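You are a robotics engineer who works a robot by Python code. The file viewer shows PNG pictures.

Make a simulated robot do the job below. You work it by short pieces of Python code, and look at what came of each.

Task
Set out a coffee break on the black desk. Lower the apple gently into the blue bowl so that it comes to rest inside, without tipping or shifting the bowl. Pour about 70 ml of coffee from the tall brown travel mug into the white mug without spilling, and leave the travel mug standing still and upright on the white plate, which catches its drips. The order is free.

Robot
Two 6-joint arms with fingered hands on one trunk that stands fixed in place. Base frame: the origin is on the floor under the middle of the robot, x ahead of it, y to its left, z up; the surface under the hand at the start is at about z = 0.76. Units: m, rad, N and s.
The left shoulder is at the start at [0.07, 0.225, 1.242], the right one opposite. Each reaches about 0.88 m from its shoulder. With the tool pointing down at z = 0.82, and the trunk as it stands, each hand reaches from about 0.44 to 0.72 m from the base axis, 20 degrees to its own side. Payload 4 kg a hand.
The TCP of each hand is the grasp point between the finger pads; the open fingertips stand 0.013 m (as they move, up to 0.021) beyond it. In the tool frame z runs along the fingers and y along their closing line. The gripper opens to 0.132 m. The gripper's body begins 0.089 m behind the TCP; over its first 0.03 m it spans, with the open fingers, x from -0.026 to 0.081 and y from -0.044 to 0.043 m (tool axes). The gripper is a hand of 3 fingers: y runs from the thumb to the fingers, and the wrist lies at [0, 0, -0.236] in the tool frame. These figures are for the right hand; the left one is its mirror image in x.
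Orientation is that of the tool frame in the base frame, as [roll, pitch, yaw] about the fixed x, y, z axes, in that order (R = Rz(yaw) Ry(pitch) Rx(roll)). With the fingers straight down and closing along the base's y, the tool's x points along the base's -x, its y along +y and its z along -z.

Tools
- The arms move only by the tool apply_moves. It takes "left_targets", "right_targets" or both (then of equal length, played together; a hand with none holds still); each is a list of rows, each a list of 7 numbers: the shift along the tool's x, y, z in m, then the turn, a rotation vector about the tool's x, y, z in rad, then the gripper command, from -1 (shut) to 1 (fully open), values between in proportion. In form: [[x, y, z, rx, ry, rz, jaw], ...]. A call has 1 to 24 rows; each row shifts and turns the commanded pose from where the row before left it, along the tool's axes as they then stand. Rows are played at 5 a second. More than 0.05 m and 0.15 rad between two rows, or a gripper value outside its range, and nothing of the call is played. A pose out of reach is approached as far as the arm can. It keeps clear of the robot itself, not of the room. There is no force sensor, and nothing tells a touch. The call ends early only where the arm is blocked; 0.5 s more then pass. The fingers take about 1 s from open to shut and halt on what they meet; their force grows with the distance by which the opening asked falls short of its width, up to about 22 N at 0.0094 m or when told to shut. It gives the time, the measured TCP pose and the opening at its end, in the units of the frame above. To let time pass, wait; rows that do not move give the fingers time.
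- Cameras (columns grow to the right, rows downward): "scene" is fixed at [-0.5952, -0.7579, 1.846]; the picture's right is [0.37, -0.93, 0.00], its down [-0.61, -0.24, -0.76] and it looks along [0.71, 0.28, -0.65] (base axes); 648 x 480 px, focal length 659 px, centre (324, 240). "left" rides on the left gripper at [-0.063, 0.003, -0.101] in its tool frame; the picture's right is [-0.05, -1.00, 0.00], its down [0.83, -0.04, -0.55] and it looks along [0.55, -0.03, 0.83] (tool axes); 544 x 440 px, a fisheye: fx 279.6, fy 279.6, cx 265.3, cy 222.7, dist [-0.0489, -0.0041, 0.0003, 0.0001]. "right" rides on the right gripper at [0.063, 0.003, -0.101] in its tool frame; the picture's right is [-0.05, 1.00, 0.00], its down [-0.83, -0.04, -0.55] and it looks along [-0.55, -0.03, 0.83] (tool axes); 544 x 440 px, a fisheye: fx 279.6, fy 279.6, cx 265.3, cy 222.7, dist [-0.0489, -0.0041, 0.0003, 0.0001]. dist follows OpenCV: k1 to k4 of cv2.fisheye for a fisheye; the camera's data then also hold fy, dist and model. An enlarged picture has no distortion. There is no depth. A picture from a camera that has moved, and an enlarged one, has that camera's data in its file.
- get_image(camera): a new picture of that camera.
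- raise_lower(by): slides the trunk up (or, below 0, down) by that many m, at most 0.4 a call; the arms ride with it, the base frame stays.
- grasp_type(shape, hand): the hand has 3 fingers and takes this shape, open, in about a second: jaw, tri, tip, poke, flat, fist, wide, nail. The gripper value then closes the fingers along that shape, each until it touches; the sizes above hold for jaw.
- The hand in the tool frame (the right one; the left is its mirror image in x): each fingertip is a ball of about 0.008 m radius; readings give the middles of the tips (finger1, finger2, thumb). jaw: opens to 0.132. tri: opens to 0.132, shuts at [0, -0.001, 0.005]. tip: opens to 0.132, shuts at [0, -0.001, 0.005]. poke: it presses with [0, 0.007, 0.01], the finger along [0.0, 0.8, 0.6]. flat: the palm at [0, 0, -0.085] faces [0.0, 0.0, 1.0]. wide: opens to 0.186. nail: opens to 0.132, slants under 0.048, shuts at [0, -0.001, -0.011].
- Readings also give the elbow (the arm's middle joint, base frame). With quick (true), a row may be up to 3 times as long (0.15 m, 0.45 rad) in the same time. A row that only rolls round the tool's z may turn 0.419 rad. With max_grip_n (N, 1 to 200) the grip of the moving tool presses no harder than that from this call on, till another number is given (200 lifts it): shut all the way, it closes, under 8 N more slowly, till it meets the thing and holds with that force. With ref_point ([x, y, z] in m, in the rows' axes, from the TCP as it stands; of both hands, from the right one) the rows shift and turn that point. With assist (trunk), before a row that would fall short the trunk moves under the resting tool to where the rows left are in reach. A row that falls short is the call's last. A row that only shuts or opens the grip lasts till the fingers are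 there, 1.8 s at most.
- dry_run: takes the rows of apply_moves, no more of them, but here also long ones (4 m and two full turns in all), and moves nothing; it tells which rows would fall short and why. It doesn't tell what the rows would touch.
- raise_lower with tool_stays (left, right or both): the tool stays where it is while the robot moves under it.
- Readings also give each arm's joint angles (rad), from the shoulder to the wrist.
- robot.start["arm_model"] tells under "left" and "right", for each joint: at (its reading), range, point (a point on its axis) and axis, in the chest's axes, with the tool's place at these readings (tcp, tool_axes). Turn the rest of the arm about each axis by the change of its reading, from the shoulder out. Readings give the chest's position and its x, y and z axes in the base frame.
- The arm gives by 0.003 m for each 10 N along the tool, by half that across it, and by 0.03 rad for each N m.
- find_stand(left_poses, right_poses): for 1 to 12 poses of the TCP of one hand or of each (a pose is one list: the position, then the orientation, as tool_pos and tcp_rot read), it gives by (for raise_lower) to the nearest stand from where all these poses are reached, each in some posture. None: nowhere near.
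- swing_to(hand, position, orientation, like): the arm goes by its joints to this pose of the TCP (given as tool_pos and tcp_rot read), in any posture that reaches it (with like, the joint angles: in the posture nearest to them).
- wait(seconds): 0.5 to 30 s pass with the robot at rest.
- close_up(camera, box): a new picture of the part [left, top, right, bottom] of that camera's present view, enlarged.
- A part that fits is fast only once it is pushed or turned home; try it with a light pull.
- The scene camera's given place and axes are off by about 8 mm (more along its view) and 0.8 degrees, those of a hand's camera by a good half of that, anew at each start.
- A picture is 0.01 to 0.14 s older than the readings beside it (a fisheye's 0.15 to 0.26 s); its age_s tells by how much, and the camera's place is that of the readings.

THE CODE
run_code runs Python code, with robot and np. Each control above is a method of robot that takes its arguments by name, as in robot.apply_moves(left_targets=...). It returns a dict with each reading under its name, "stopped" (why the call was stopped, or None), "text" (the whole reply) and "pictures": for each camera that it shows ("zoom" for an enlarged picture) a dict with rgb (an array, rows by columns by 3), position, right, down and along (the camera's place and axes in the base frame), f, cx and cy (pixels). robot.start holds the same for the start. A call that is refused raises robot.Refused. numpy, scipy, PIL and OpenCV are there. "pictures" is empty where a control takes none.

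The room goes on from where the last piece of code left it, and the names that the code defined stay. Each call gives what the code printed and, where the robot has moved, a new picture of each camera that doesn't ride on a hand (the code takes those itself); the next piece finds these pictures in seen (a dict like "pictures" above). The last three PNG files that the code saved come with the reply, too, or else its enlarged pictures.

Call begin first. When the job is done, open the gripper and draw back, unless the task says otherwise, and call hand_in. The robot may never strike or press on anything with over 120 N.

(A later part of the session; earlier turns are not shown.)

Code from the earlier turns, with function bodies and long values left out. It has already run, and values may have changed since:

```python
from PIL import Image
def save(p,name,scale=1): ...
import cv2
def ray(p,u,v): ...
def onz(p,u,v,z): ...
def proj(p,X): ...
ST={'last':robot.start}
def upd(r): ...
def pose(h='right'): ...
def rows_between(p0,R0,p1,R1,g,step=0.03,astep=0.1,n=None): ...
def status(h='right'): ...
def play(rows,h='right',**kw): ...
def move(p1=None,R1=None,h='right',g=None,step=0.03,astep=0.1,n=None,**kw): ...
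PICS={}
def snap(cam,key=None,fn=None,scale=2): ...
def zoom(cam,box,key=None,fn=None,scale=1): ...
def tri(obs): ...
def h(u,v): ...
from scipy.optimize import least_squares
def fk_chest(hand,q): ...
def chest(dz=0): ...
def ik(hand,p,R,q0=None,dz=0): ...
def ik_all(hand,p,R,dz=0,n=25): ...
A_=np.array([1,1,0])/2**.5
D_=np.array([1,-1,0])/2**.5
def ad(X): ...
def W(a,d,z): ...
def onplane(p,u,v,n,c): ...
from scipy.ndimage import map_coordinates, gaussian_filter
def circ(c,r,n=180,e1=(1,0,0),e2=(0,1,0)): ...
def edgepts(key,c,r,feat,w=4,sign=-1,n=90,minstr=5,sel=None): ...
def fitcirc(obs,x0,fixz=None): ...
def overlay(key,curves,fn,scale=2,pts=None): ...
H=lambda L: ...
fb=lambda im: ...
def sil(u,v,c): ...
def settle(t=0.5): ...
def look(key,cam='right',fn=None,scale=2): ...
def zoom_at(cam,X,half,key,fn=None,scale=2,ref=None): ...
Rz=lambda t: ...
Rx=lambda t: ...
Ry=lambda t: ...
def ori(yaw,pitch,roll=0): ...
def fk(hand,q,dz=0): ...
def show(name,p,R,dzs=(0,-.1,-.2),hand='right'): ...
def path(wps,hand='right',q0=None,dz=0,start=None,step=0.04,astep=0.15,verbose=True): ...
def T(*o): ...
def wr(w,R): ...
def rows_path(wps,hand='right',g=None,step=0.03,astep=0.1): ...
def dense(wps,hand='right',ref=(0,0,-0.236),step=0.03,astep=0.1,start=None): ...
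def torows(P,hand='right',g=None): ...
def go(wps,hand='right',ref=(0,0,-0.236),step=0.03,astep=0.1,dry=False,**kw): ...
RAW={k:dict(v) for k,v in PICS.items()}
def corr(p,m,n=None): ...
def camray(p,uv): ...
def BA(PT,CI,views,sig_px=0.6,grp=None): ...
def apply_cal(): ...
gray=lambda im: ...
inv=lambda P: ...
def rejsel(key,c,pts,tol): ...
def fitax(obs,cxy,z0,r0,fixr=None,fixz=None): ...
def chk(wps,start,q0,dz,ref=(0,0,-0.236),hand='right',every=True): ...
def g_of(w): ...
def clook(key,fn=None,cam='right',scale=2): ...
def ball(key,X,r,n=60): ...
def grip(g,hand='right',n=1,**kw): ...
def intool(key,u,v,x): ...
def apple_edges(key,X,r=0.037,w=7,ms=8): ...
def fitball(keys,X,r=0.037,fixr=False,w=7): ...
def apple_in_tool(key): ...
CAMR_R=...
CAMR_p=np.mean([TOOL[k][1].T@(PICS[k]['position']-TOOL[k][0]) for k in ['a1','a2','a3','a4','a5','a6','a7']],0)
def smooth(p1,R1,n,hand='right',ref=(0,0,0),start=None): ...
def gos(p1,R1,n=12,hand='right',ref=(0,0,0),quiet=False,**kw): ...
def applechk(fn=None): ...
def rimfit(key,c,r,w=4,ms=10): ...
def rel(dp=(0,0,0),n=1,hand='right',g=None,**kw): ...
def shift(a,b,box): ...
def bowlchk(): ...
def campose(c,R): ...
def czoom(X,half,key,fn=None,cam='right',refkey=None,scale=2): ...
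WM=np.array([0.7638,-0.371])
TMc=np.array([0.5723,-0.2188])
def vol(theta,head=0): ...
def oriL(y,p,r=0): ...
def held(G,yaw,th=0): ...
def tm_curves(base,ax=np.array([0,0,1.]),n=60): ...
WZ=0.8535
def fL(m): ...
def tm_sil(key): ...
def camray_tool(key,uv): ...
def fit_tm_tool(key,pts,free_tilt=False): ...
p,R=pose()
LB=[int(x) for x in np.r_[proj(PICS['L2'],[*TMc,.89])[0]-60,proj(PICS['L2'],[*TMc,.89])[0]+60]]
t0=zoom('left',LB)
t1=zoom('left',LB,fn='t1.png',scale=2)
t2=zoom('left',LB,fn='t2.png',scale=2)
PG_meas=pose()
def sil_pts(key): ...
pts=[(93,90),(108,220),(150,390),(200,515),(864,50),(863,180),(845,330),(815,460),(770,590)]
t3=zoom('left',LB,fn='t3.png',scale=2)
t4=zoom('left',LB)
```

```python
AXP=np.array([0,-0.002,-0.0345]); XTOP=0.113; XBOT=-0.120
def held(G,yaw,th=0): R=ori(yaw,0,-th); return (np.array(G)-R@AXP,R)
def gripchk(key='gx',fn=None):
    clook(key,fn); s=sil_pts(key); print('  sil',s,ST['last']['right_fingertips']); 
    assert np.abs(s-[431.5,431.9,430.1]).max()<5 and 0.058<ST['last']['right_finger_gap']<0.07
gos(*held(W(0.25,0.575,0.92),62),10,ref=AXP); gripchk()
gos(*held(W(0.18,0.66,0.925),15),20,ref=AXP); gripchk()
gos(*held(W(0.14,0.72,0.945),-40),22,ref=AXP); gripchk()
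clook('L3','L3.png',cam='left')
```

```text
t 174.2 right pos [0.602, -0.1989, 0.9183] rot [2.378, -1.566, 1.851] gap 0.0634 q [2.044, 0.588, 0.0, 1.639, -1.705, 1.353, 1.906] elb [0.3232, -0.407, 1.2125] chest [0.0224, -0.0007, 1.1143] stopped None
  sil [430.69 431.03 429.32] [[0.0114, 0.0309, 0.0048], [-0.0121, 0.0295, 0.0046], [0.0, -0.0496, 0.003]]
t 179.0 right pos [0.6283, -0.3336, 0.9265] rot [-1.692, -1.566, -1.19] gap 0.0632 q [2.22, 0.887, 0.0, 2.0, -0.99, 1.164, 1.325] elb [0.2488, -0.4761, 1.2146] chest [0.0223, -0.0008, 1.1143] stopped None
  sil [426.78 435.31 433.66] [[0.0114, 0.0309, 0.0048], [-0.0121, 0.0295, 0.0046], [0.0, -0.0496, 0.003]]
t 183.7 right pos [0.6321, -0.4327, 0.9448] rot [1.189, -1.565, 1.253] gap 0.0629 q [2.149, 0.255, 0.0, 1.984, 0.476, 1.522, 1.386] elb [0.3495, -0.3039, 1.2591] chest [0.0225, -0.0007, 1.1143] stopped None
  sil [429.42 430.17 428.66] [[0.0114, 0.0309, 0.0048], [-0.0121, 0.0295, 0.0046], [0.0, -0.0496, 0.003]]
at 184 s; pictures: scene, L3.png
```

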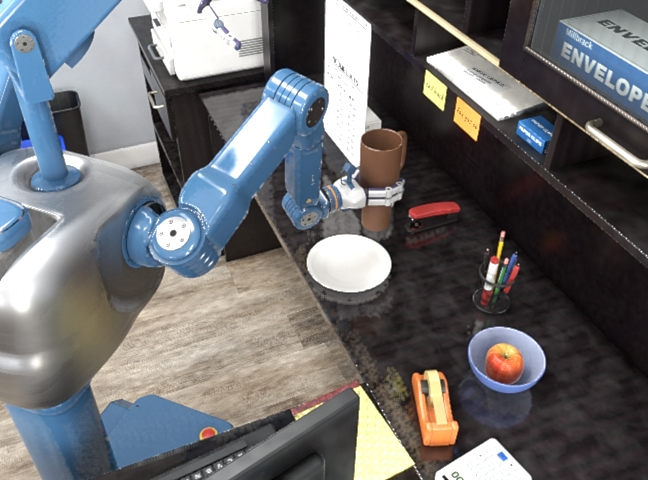

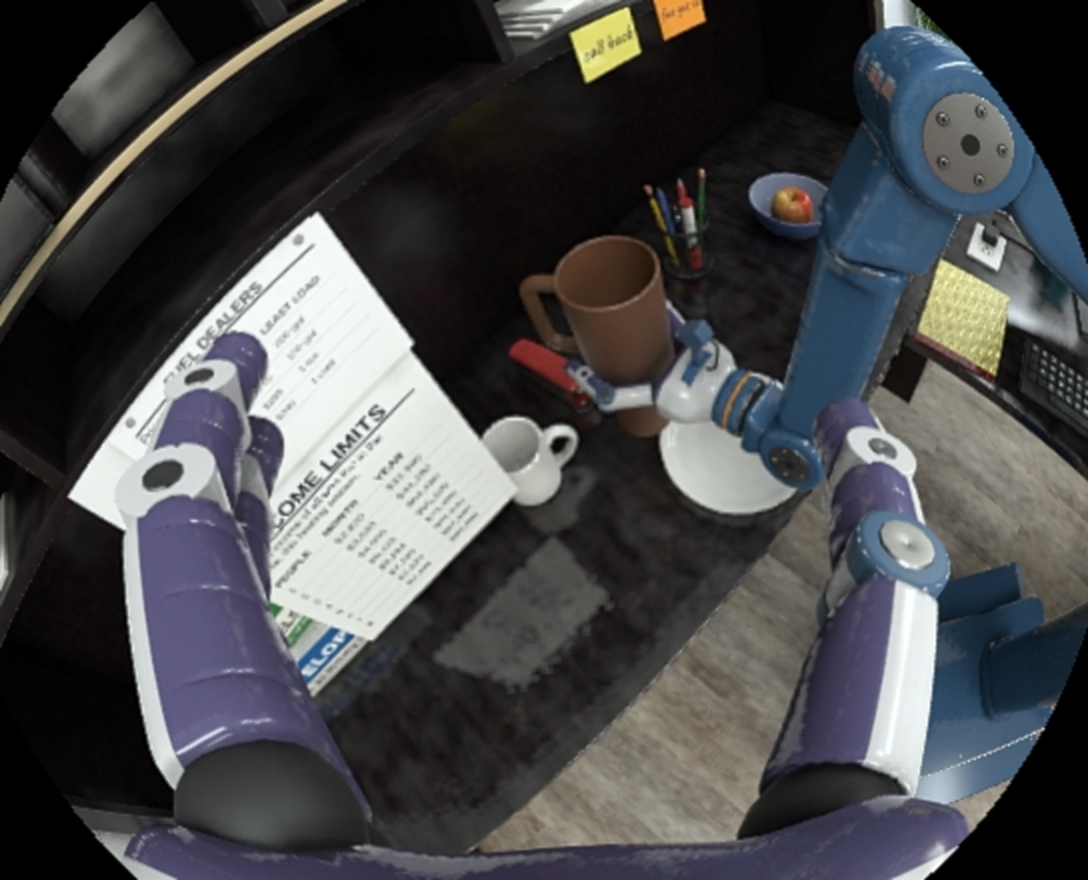

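```python
LCAM=PICS['L1']   # left camera is parked: use its registered pose for all later left pictures
def lpic(box=None,key='Lx',fn=None,scale=2):
    p=snap('left',None,fn,scale) if box is None else zoom('left',box,None,fn,scale)
    q=dict(p); q.update({k:LCAM[k] for k in ('position','right','down','along')}); PICS[key]=q; return q
def lbox(X,half):
    u,v=proj(LCAM,X)[0]; return [int(u-half),int(v-half),int(u-half)+2*half,int(v-half)+2*half]
def mug_world():
    p,R=pose(); return p+R@(AXP+[XBOT,0,0]),R[:,0]
def lip(r=0.0474):
    b,ax=mug_world(); dn=np.array([0,0,-1.]); dn=dn-ax*(dn@ax); dn/=np.linalg.norm(dn); return b+0.233*ax+r*dn
def tilt(): return np.degrees(np.arccos(pose()[1][2,0]))
gos(*held(W(0.13,0.803,0.965),-45,0),14,ref=AXP)
gos(*held(W(0.14,0.803,0.96),-45,30),14,ref=AXP); gripchk()
gos(*held(W(0.15,0.803,0.93),-45,60),16,ref=AXP); settle(1); gripchk(fn='gx.png')
print(ad(lip()),tilt())
lpic(lbox(W(.2,.8,.9),75)); overlay('Lx',tm_curves(*mug_world())+[circ([*WM,WZ],.04)],'o1.png')
zoom('scene',[320,130,450,250],'zs2'); save(PICS['zs2'],'o2.png',2)
```

```text
t 186.8 right pos [0.6816, -0.5024, 0.9647] rot [3.057, -1.567, -0.702] gap 0.0627 q [2.147, 0.372, 0.0, 1.73, 0.471, 1.325, 1.234] elb [0.3387, -0.3431, 1.2523] chest [0.0223, -0.0009, 1.1143] stopped None
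t 190.6 right pos [0.6908, -0.4928, 0.9623] rot [1.567, -1.049, 0.79] gap 0.0621 q [2.119, 0.33, 0.0, 1.695, 0.504, 1.314, 0.721] elb [0.3432, -0.3323, 1.249] chest [0.0224, -0.0009, 1.1143] stopped None
  sil [428.9  429.56 427.89] [[0.0117, 0.0293, 0.0051], [-0.0121, 0.0295, 0.0046], [0.0, -0.0496, 0.003]]
t 194.2 right pos [0.6962, -0.4871, 0.9306] rot [1.572, -0.525, 0.781] gap 0.062 q [2.025, 0.286, 0.0, 1.627, 0.543, 1.314, 0.236] elb [0.3594, -0.317, 1.2256] chest [0.0225, -0.0007, 1.1143] stopped None
  sil [428.63 429.1  427.52] [[0.0117, 0.0293, 0.0051], [-0.0121, 0.0295, 0.0046], [0.0, -0.0496, 0.003]]
[0.271 0.803 0.945] 59.919715755631785
at 195 s; pictures: scene, gx.png, o1.png, o2.png
```

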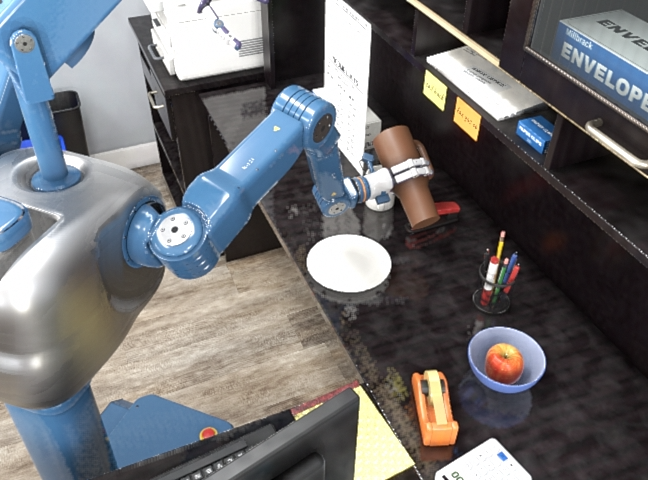

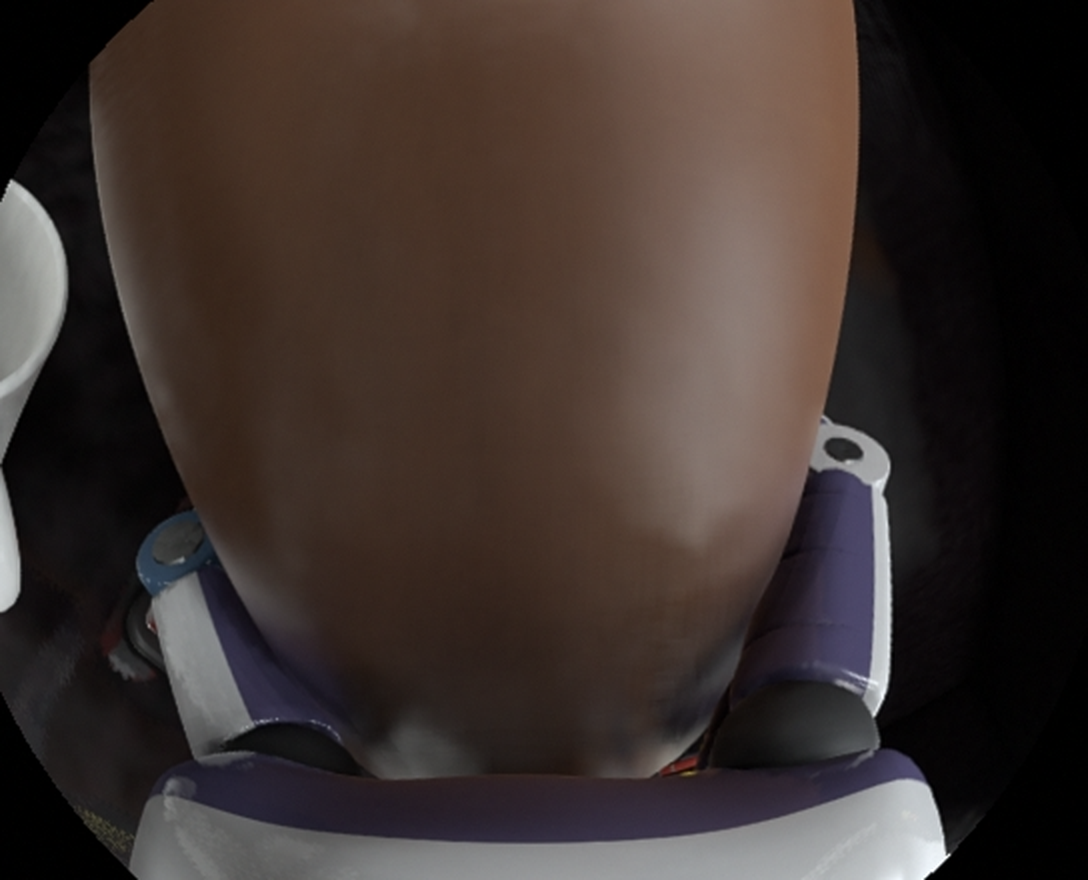

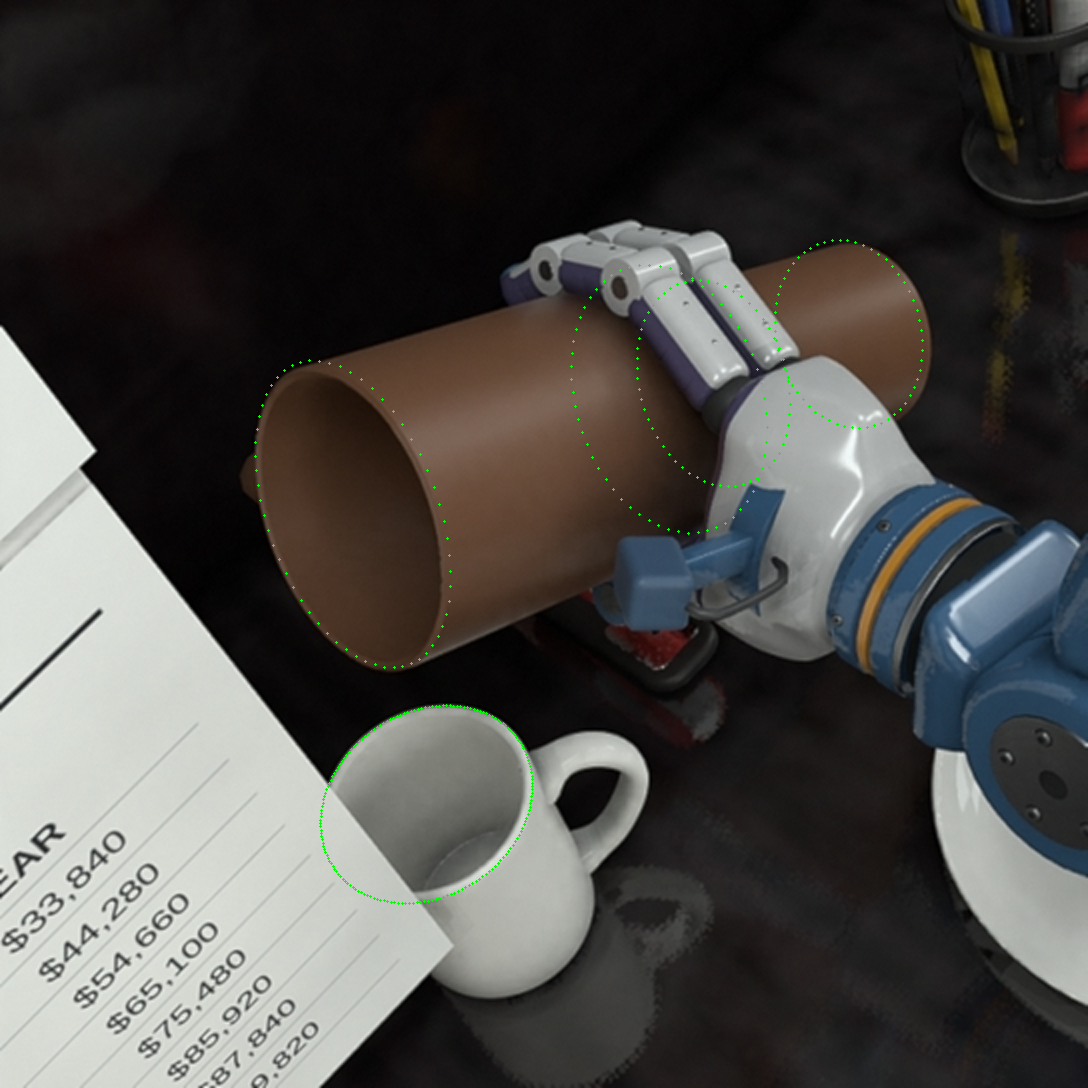

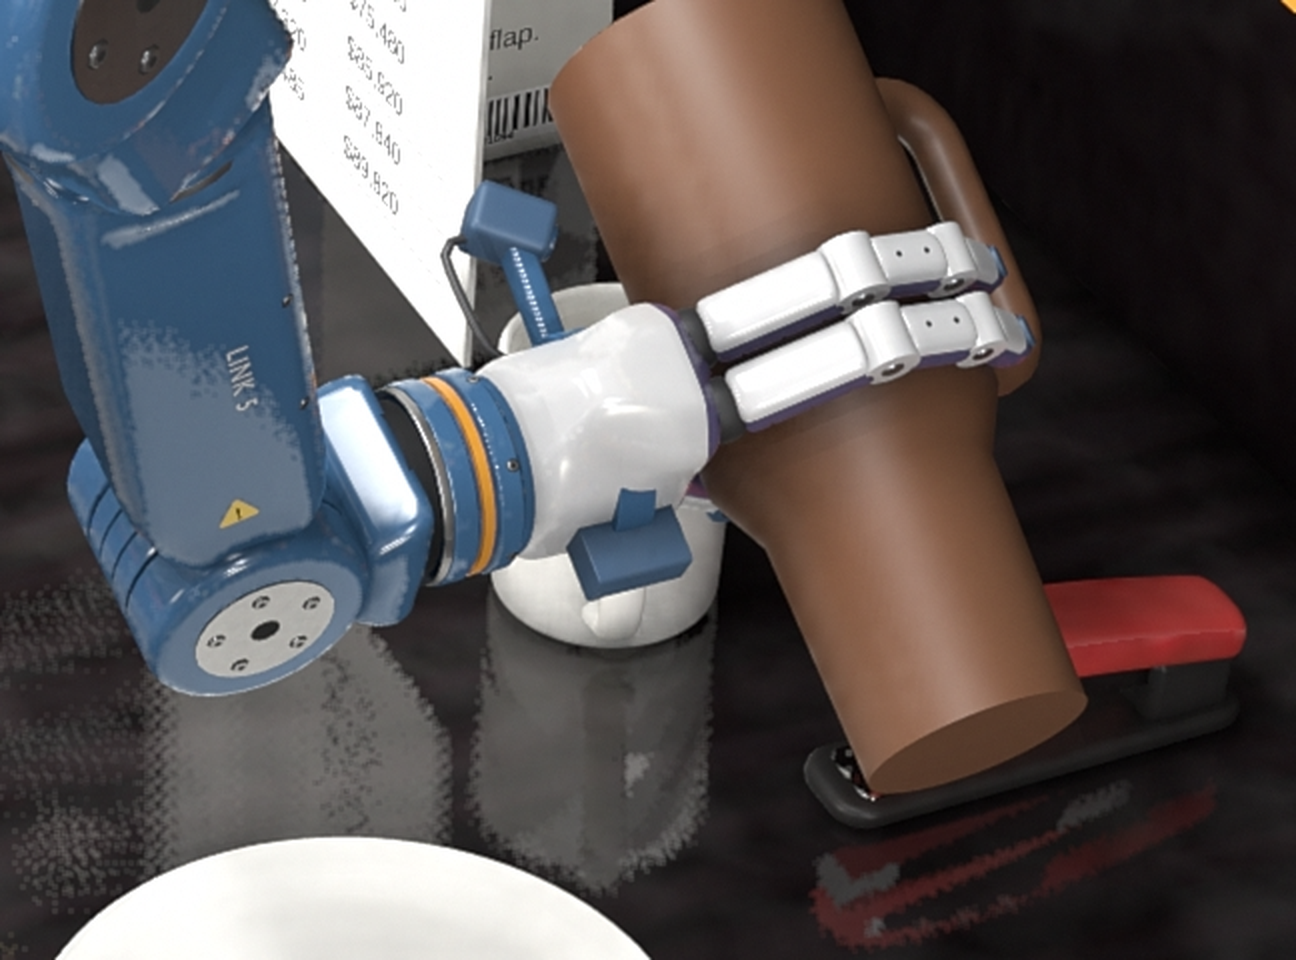

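```python
AXP=np.array([0,-0.003,-0.035])
gos(*held(W(0.154,0.803,0.913),-45,71),12,ref=AXP)
gos(*held(W(0.157,0.803,0.907),-45,76.5),12,ref=AXP); settle(1.5); gripchk(fn='gx.png')
print(ad(lip()),tilt())
PB=lbox(W(.27,.803,.85),40)
lpic(PB,'Lp0'); overlay('Lp0',tm_curves(*mug_world())+[circ([*WM,WZ],.04),circ([*WM,.7667],.034)],'o1.png')
zoom('scene',[320,130,450,250],'zs2'); save(PICS['zs2'],'o2.png',2)
```

```text
t 197.9 right pos [0.7026, -0.4843, 0.9173] rot [1.567, -0.328, 0.787] gap 0.0621 q [1.972, 0.267, 0.0, 1.583, 0.552, 1.316, 0.058] elb [0.3664, -0.3088, 1.2093] chest [0.0224, -0.0008, 1.1143] stopped None
t 200.5 right pos [0.702, -0.483, 0.9084] rot [1.573, -0.24, 0.788] gap 0.0621 q [1.953, 0.26, 0.0, 1.571, 0.555, 1.312, -0.023] elb [0.369, -0.3071, 1.207] chest [0.0224, -0.0009, 1.1143] stopped None
  sil [428.4  428.98 427.39] [[0.0117, 0.0293, 0.0051], [-0.0121, 0.0295, 0.0046], [0.0, -0.0496, 0.003]]
[0.276 0.802 0.886] 76.24901291686024
at 203 s; pictures: scene, gx.png, o1.png, o2.png
```

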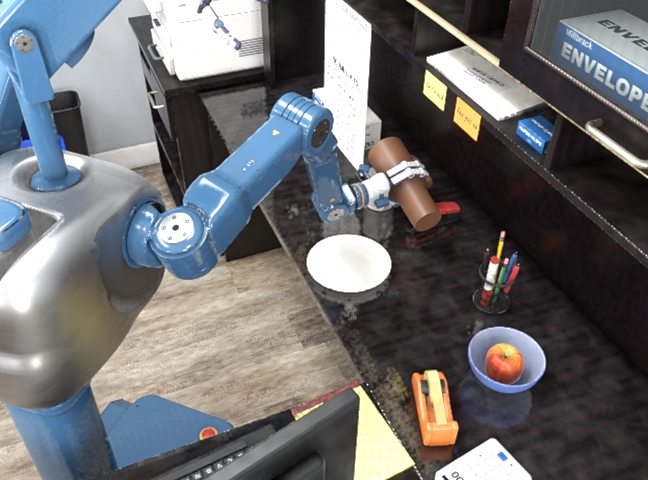

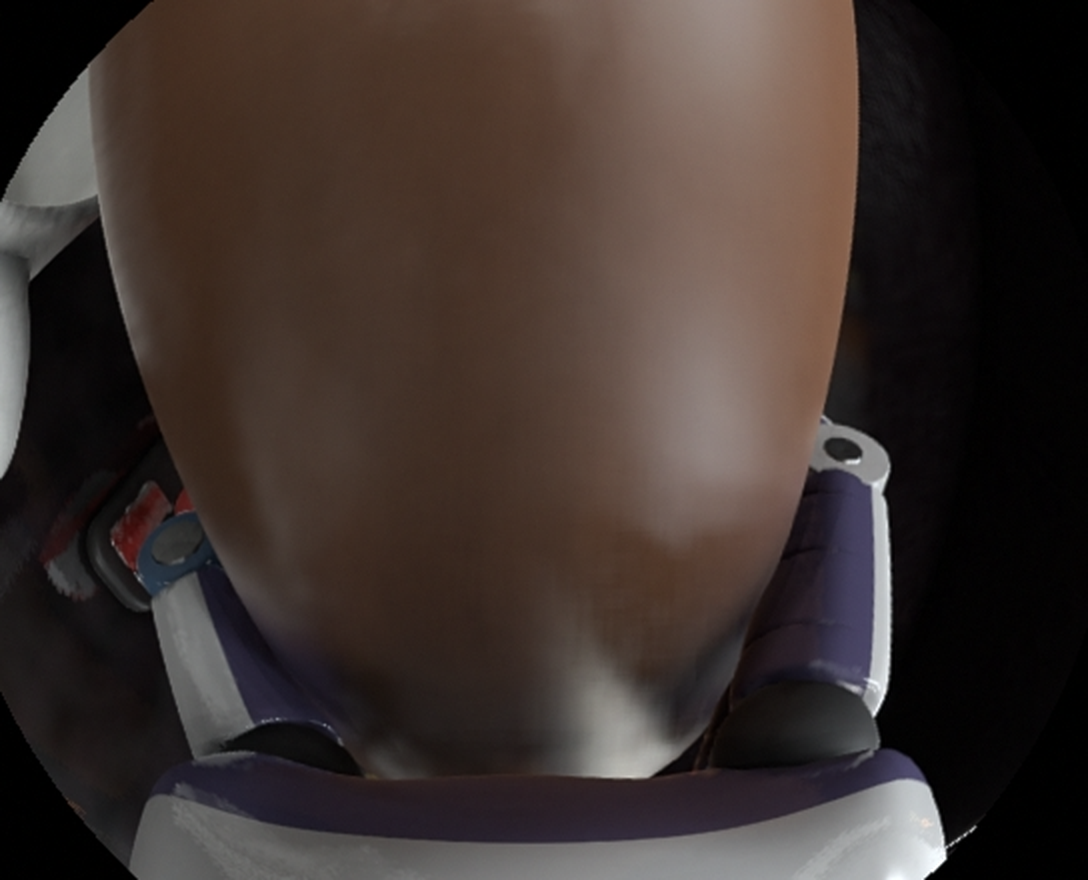

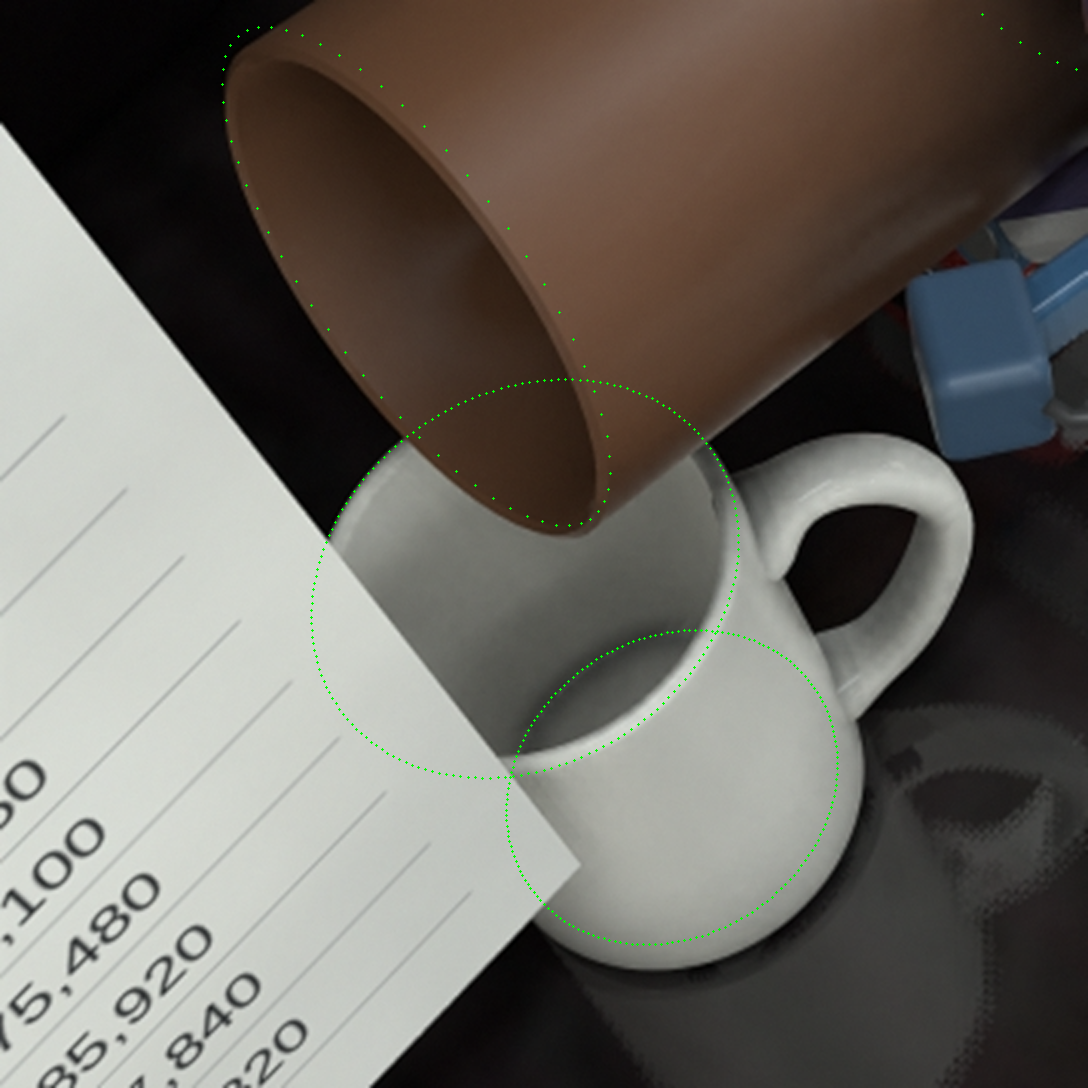

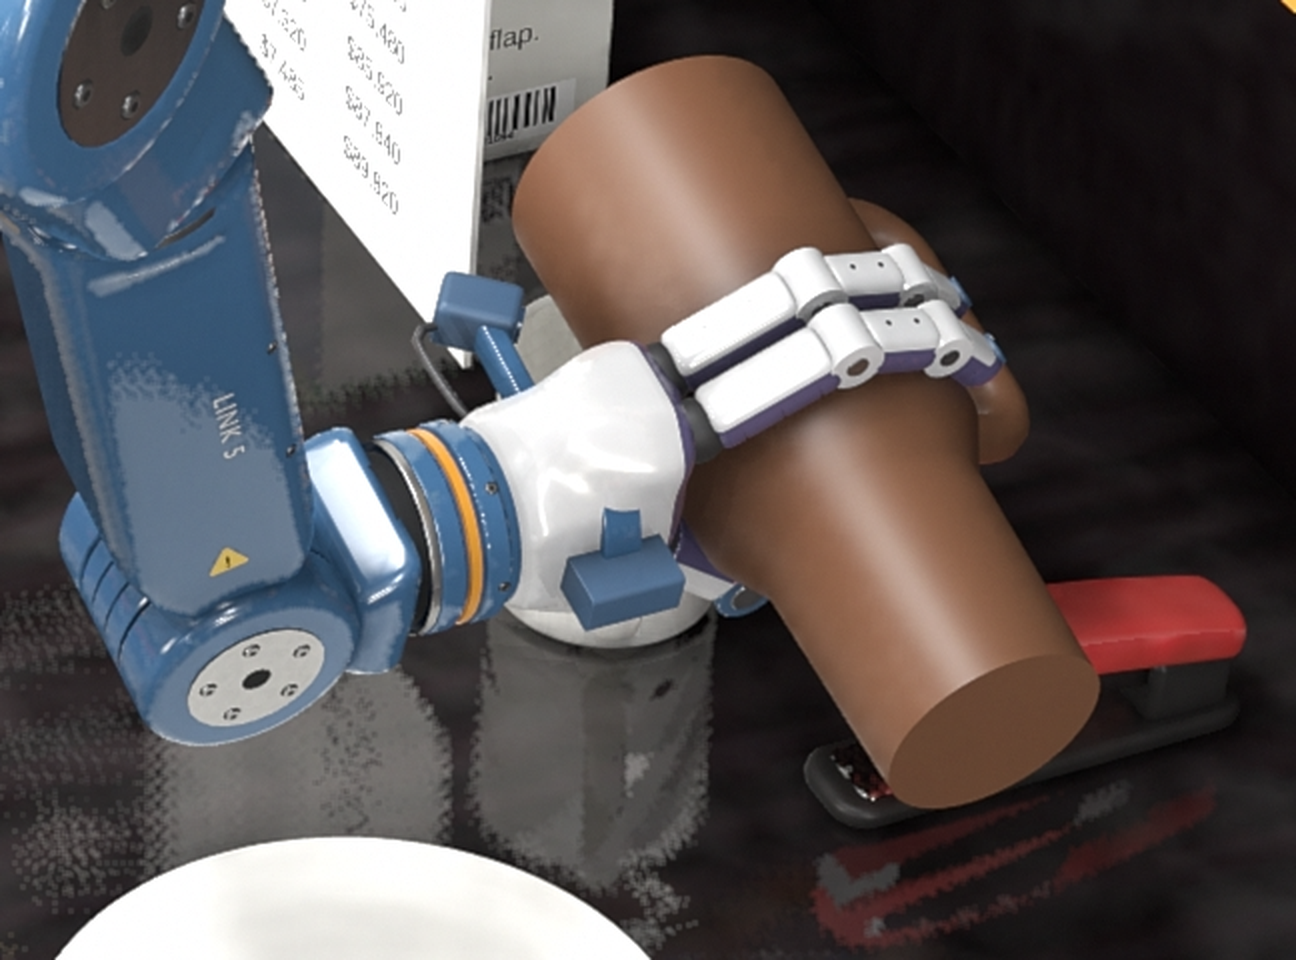

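```python
pts=[(89,90),(103,220),(147,390),(200,515),(856,50),(857,180),(841,330),(813,460),(768,590)]
print(fit_tm_tool('gx',pts,True))
rimp=H([(224,100),(250,215),(310,320),(400,435),(480,503),(565,536),(603,490),(580,370),(510,245),(420,135),(330,65),(280,50)])
basep=[]
p,R=pose()
def fm(x):
    ax=R@np.array([1,x[2],x[3]]);ax/=np.linalg.norm(ax); c=p+R@(np.array([x[4],x[0],x[1]]))+ax*XTOP
    C=proj(PICS['Lp0'],tm_curves(c-0.233*ax,ax,1500)[3])
    res=[np.min(np.linalg.norm(C-uv,axis=1))/1.0 for uv in rimp]
    for d in [camray_tool('gx',h(*u)) for u in pts]:
        a=np.array([1,x[2],x[3]]);a/=np.linalg.norm(a);c0=np.array([0,x[0],x[1]])
        n=np.cross(d,a); n/=np.linalg.norm(n); dist=abs((c0-CAMR_p)@n); t=np.linalg.lstsq(np.c_[d,-a],c0-CAMR_p,rcond=None)[0][1]
        res.append((dist-(0.0462+t*0.0012/0.116))*1000/0.3)
    return np.array(res)
s=least_squares(fm,[-.003,-.035,0,0,0],x_scale=[.001,.001,.01,.01,.001],diff_step=None,loss='soft_l1');print(s.x.round(4),s.fun.round(1))
FL=0.7667
def rw(z): return 0.034+(z-FL)*(0.0357-0.034)/(WZ-FL)
def ml(z): return np.pi*((rw(FL)+rw(z))/2)**2*(z-FL)*1e6
ZS=np.arange(0.760,0.800,0.00025); AZ=np.arange(-40,50,5)
def wallimg(key):
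    p=PICS[key]; im=p['rgb'].astype(float).mean(2); out=[]
    for az in AZ:
        dirv=np.cos(np.radians(az))*D_-np.sin(np.radians(az))*A_
        P=np.array([np.r_[WM,z]+rw(z)*dirv for z in ZS]); uv=proj(p,P); out.append(map_coordinates(im,[uv[:,1],uv[:,0]],order=1))
    return np.array(out)
w=wallimg('Lp0'); print([(round(z,4),round(ml(z))) for z in (.775,.78,.785,.786,.787)])
for az,row in zip(AZ,w): print(az,row[::8].round().astype(int))
```

```text
(array([-0.0022, -0.0346,  0.0021,  0.0068]), np.float64(0.1))
[-0.0019 -0.0338 -0.0068 -0.014   0.0019] [ 6.8  1.8  0.9  1.6  2.3  3.3  0.7  0.5  0.7  1.1  0.8  5.3 -3.2 -2.3
 -0.5  0.1 -1.  -0.3  0.5  1.1 -0.4]
[(0.775, 30), (0.78, 49), (0.785, 67), (0.786, 71), (0.787, 75)]
-40 [190 191 190 191 192 191 190 190 192 191 192 192 192 192 195 194 195 195
 196 196 196]
-35 [182 183 188 186 187 190 189 192 191 193 196 196 193 196 197 196 200 198
 199 199 201]
-30 [123 132 144 150 145 110  74  75  76  78  80  81  81  83  83  85  88  88
  89  93  95]
-25 [162 163 142  68  65  67  71  74  76  78  80  81  81  82  83  85  86  88
  90  93  95]
-20 [127  57  58  61  64  63  67  74  76  77  77  81  81  83  83  84  86  88
  90  94  94]
-15 [63 60 56 54 54 61 67 72 75 77 78 80 81 81 83 84 85 87 91 93 94]
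-10 [69 62 60 62 55 60 67 72 77 78 79 79 80 81 83 84 86 89 92 95 97]
-5 [ 66  60  57  57  53  60  69  75  78  80  79  80  82  82  84  86  89  91
  93  97 100]
0 [ 67  59  58  65  54  61  71  75  76  78  81  82  84  84  85  86  88  91
  92  99 103]
5 [ 67  60  56  61  56  64  71  77  78  80  82  81  83  84  85  86  86  91
  95 100 103]
10 [ 68  59  55  61  55  61  71  77  79  79  81  81  83  84  83  86  89  92
  96 100 104]
15 [ 66  58  54  59  57  62  72  78  80  80  82  82  85  85  86  87  89  92
  97 102 106]
20 [ 67  62  56  58  54  62  70  76  80  82  82  82  82  84  85  87  89  93
  96 100 103]
25 [69 63 56 56 53 63 69 75 79 79 81 82 81 82 83 85 87 90 93 97 99]
30 [71 66 56 54 54 61 67 75 77 78 79 81 81 83 83 85 87 89 91 95 97]
35 [73 66 60 56 52 61 68 74 78 79 80 81 81 83 83 84 86 88 89 90 94]
40 [72 66 62 58 55 62 68 76 79 79 80 80 81 82 83 83 84 87 88 90 92]
45 [73 67 64 64 65 65 70 76 78 80 81 82 82 83 84 85 87 88 87 90 92]
at 203 s; pictures: none, as the robot has not moved
```

```python
def roll(deg,n=1):
    return upd(robot.apply_moves(right_targets=[[0,0,0,0,0,float(-np.radians(deg)/n),-1.0]]*n))
def level(key):
    w=wallimg(key); zs=[]
    for az,row in zip(AZ,w):
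        if az<-25 or az>40: continue
        g=np.gradient(gaussian_filter(row,1.5)); j=g[8:-6].argmax()+8
        lo=row[max(0,j-14):j-6].mean(); hi=row[j+6:j+14].mean()
        if lo<0.66*hi and lo<50: zs.append(ZS[j])
    return (np.median(zs),len(zs)) if len(zs)>=4 else (None,len(zs))
def sheet(ims,fn,cols=3,labels=None):
    hh,ww=ims[0].shape[:2]; rows=(len(ims)+cols-1)//cols; S=np.zeros((rows*hh,cols*ww,3),np.uint8)
    for i,im in enumerate(ims):
        im=np.ascontiguousarray(im).astype(np.uint8).copy()
        if labels: cv2.putText(im,labels[i],(5,hh-10),cv2.FONT_HERSHEY_SIMPLEX,0.6,(255,0,0),2)
        S[i//cols*hh:(i//cols+1)*hh,i%cols*ww:(i%cols+1)*ww]=im
    Image.fromarray(S).save(fn)
br=lambda im:(255*(np.asarray(im)/255.)**0.7)
rel(0.003*D_+[0,0,0.003],n=4); settle()
ims=[];lab=[]
for d in (1.25,1.0,1.0):
    roll(d,4); settle(1.0); lpic(PB); ims.append(br(PICS['Lx']['rgb'])); lab.append('%.1f'%tilt()); print(ST['last']['clock'],round(tilt(),2),ST['last']['right_joint angles'][6],ad(lip()),level('Lx'))
sheet(ims,'o1.png',labels=lab)
```

```text
207.2 77.85 -0.056 [0.275 0.805 0.887] (None, 0)
209.8 78.6 -0.073 [0.276 0.806 0.885] (None, 0)
212.2 79.57 -0.087 [0.275 0.805 0.883] (None, 0)
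at 212 s; pictures: scene, o1.png
```

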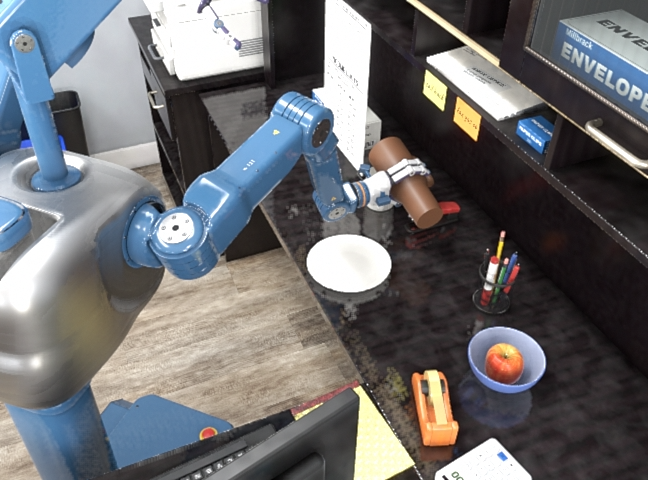

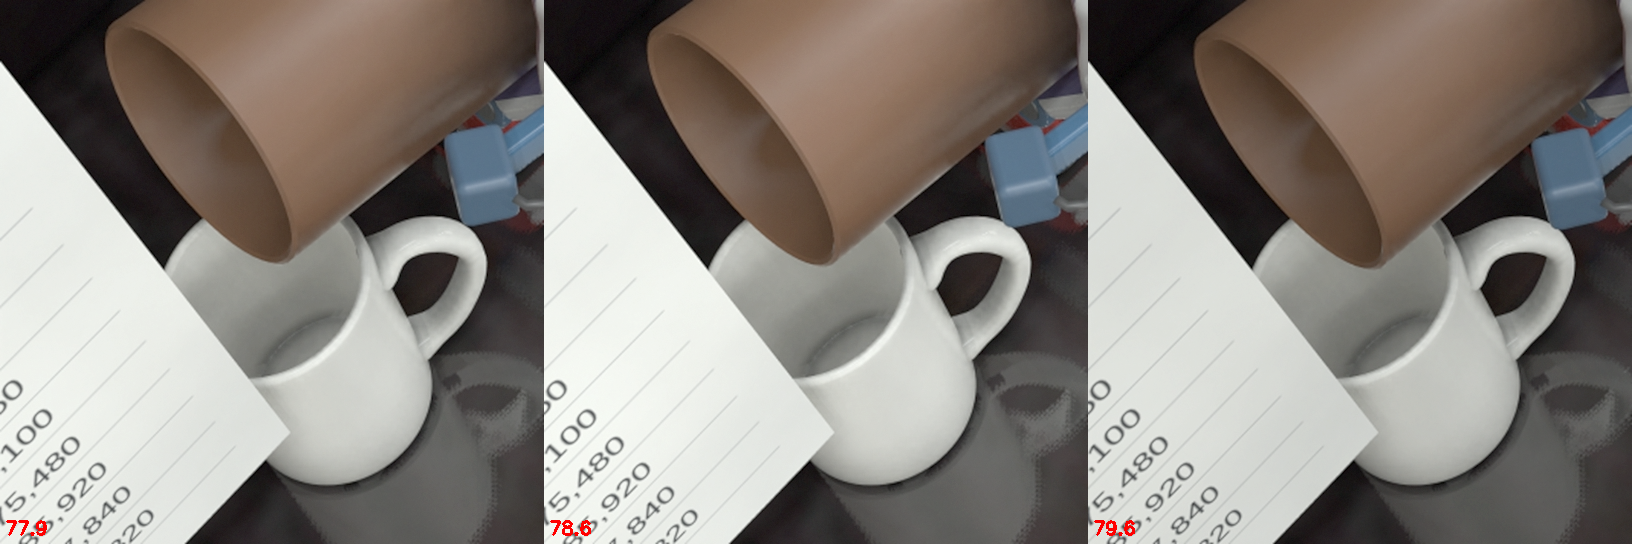

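```python
def mouth_dark(key='Lx'):
    b,ax=mug_world(); p=PICS[key]; C=proj(p,tm_curves(b,ax,60)[3]); c=C.mean(0); C=c+(C-c)*0.8
    m=np.zeros(p['rgb'].shape[:2],np.uint8); cv2.fillPoly(m,[C.round().astype(np.int32)],1)
    im=gaussian_filter(p['rgb'].astype(float),(1,1,0)); red=im[...,0]-im[...,2]
    return int(((red<12)&(m>0)).sum())
print(mouth_dark())
ims=[];lab=[]
for d in (0.7,0.7,0.6):
    roll(d,3); settle(1.0); lpic(PB); ims.append(br(PICS['Lx']['rgb'])); lab.append('%.1f'%tilt()); md=mouth_dark()
    print(ST['last']['clock'],round(tilt(),2),ST['last']['right_joint angles'][6],ad(lip()),level('Lx'),md)
    if md>20: break
sheet(ims,'o1.png',labels=lab)
```

```text
0
214.3 80.26 -0.096 [0.275 0.805 0.881] (None, 0) 0
216.6 80.89 -0.11 [0.273 0.805 0.879] (None, 0) 0
218.9 81.35 -0.119 [0.272 0.805 0.878] (None, 0) 0
at 219 s; pictures: scene, o1.png
```

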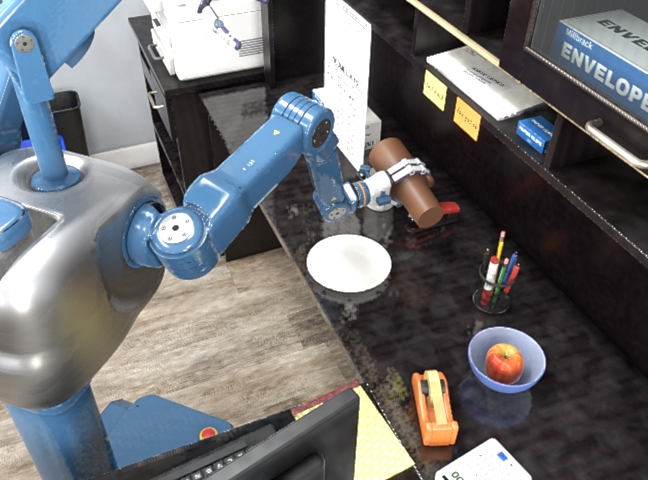

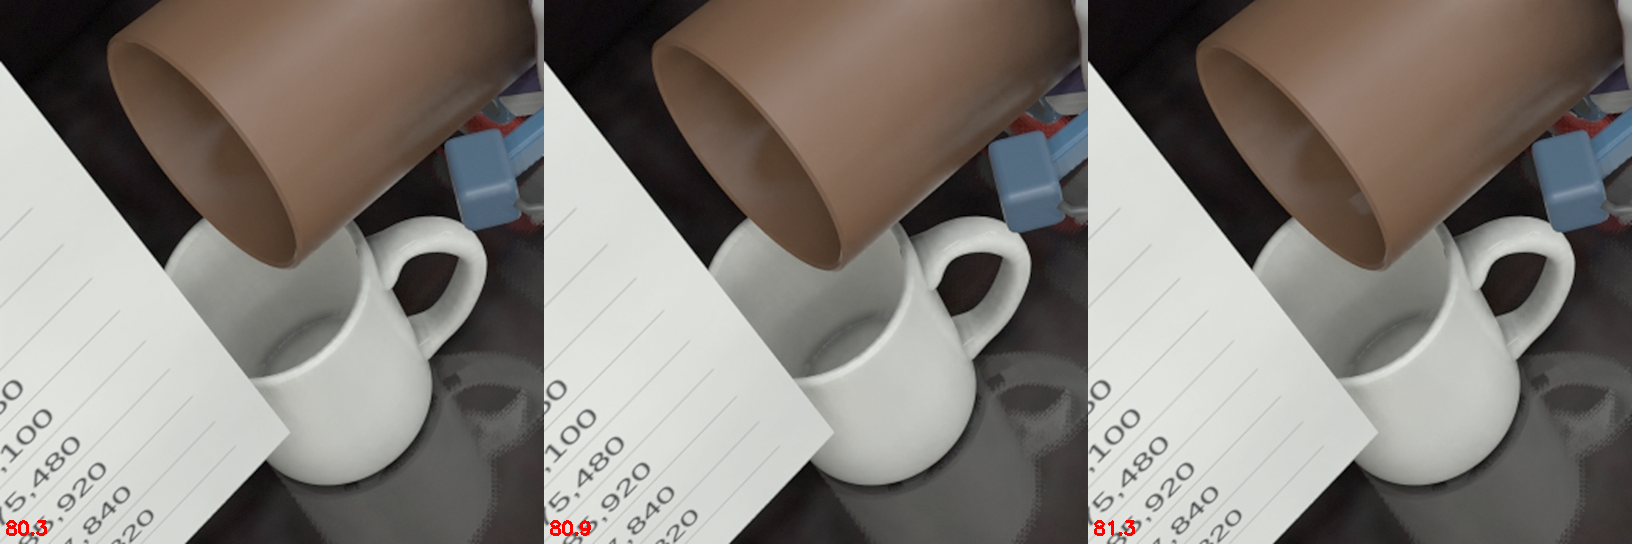

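```python
MB=lbox(lip()+[0,0,0.005],20)
lpic(MB,'Lm'); Image.fromarray(br(PICS['Lm']['rgb']).astype(np.uint8)).resize((1088,1088),Image.LANCZOS).save('o1.png')
b,ax=mug_world(); li=lip(0.0442)
print([(s_,((proj(PICS['Lm'],li-ax*s_)[0]+.5)*2).round()) for s_ in (0,.01,.02,.03)])
```

```text
[(0, array([565., 561.])), (0.01, array([611., 521.])), (0.02, array([657., 482.])), (0.03, array([703., 443.]))]
at 219 s; pictures: o1.png
```

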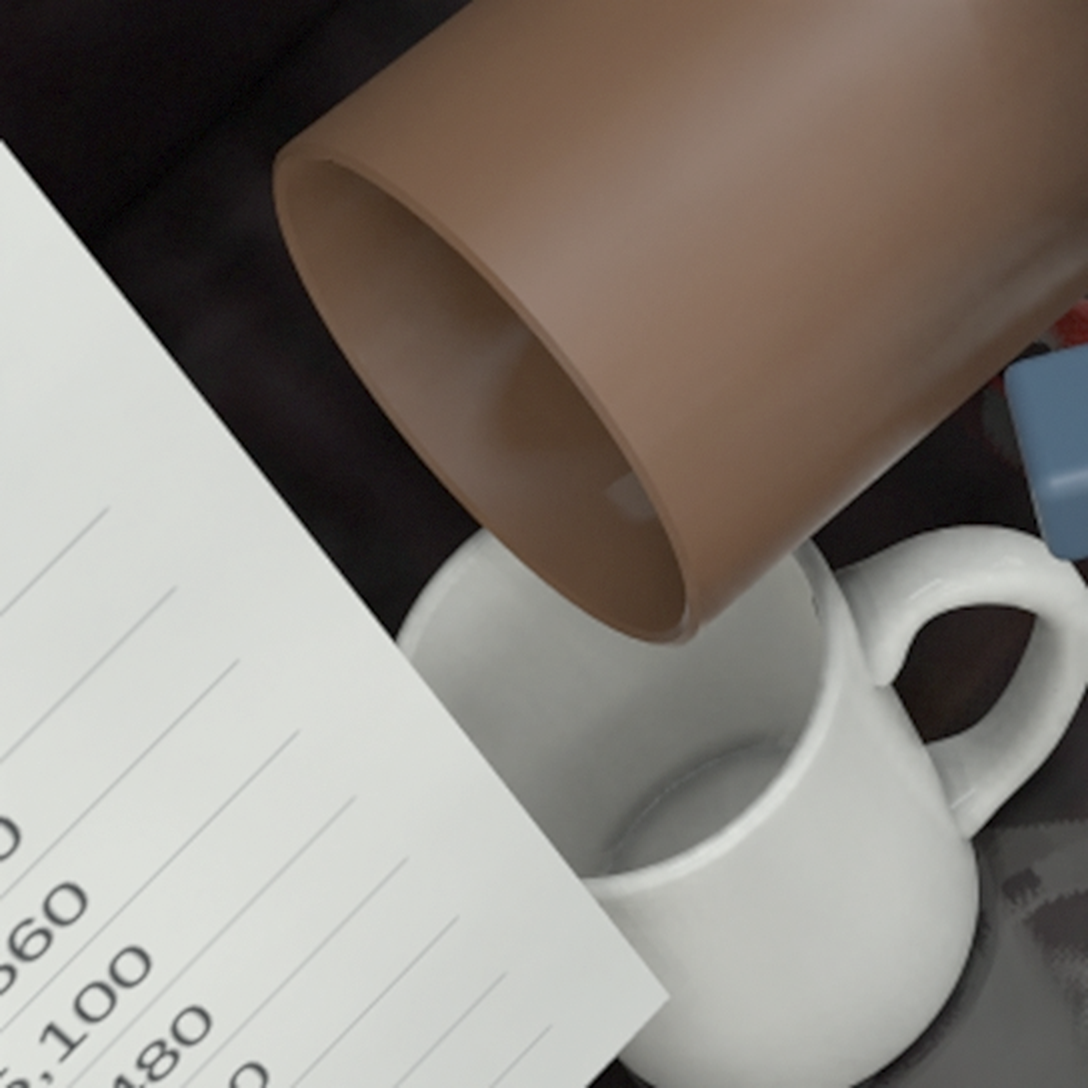

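```python
rel(0.004*A_,n=4); settle(1.0); print(ad(lip()),tilt())
def dose(deg,stop_ml,nmax,n=5,back=None):
    frames=[]
    try:
        roll(deg,n); t0=ST['last']['clock']; print('tilt',round(tilt(),2),'t',t0,ad(lip()))
        for i in range(nmax):
            q=lpic(PB); z,k=level('Lx'); frames.append((q,z,k))
            if z is not None and ml(z)>=stop_ml: break
    finally:
        roll(-(back or deg),2); print('back',round(tilt(),2),'t',ST['last']['clock'])
    settle(1.5); q=lpic(PB,'Lend'); z,k=level('Lend'); frames.append((q,z,k))
    print([(None if z is None else round(ml(z),1),k) for q,z,k in frames])
    return frames
F1=dose(3.6,52,5)
sheet([br(f[0]['rgb']) for f in F1],'o1.png',labels=['%s'%(None if f[1] is None else round(ml(f[1]))) for f in F1])
lpic(lbox(W(.2,.8,.85),75),fn='o2.png');
```

```text
[0.277 0.805 0.879] 81.34833729352457
tilt 85.07 t 222.6 [0.276 0.804 0.871]
back 81.69 t 227.7
[(np.float64(27.1), 14), (np.float64(39.9), 14), (np.float64(45.9), 11), (np.float64(45.4), 14), (np.float64(55.6), 14), (np.float64(58.8), 14)]
at 231 s; pictures: scene, o1.png, o2.png
```

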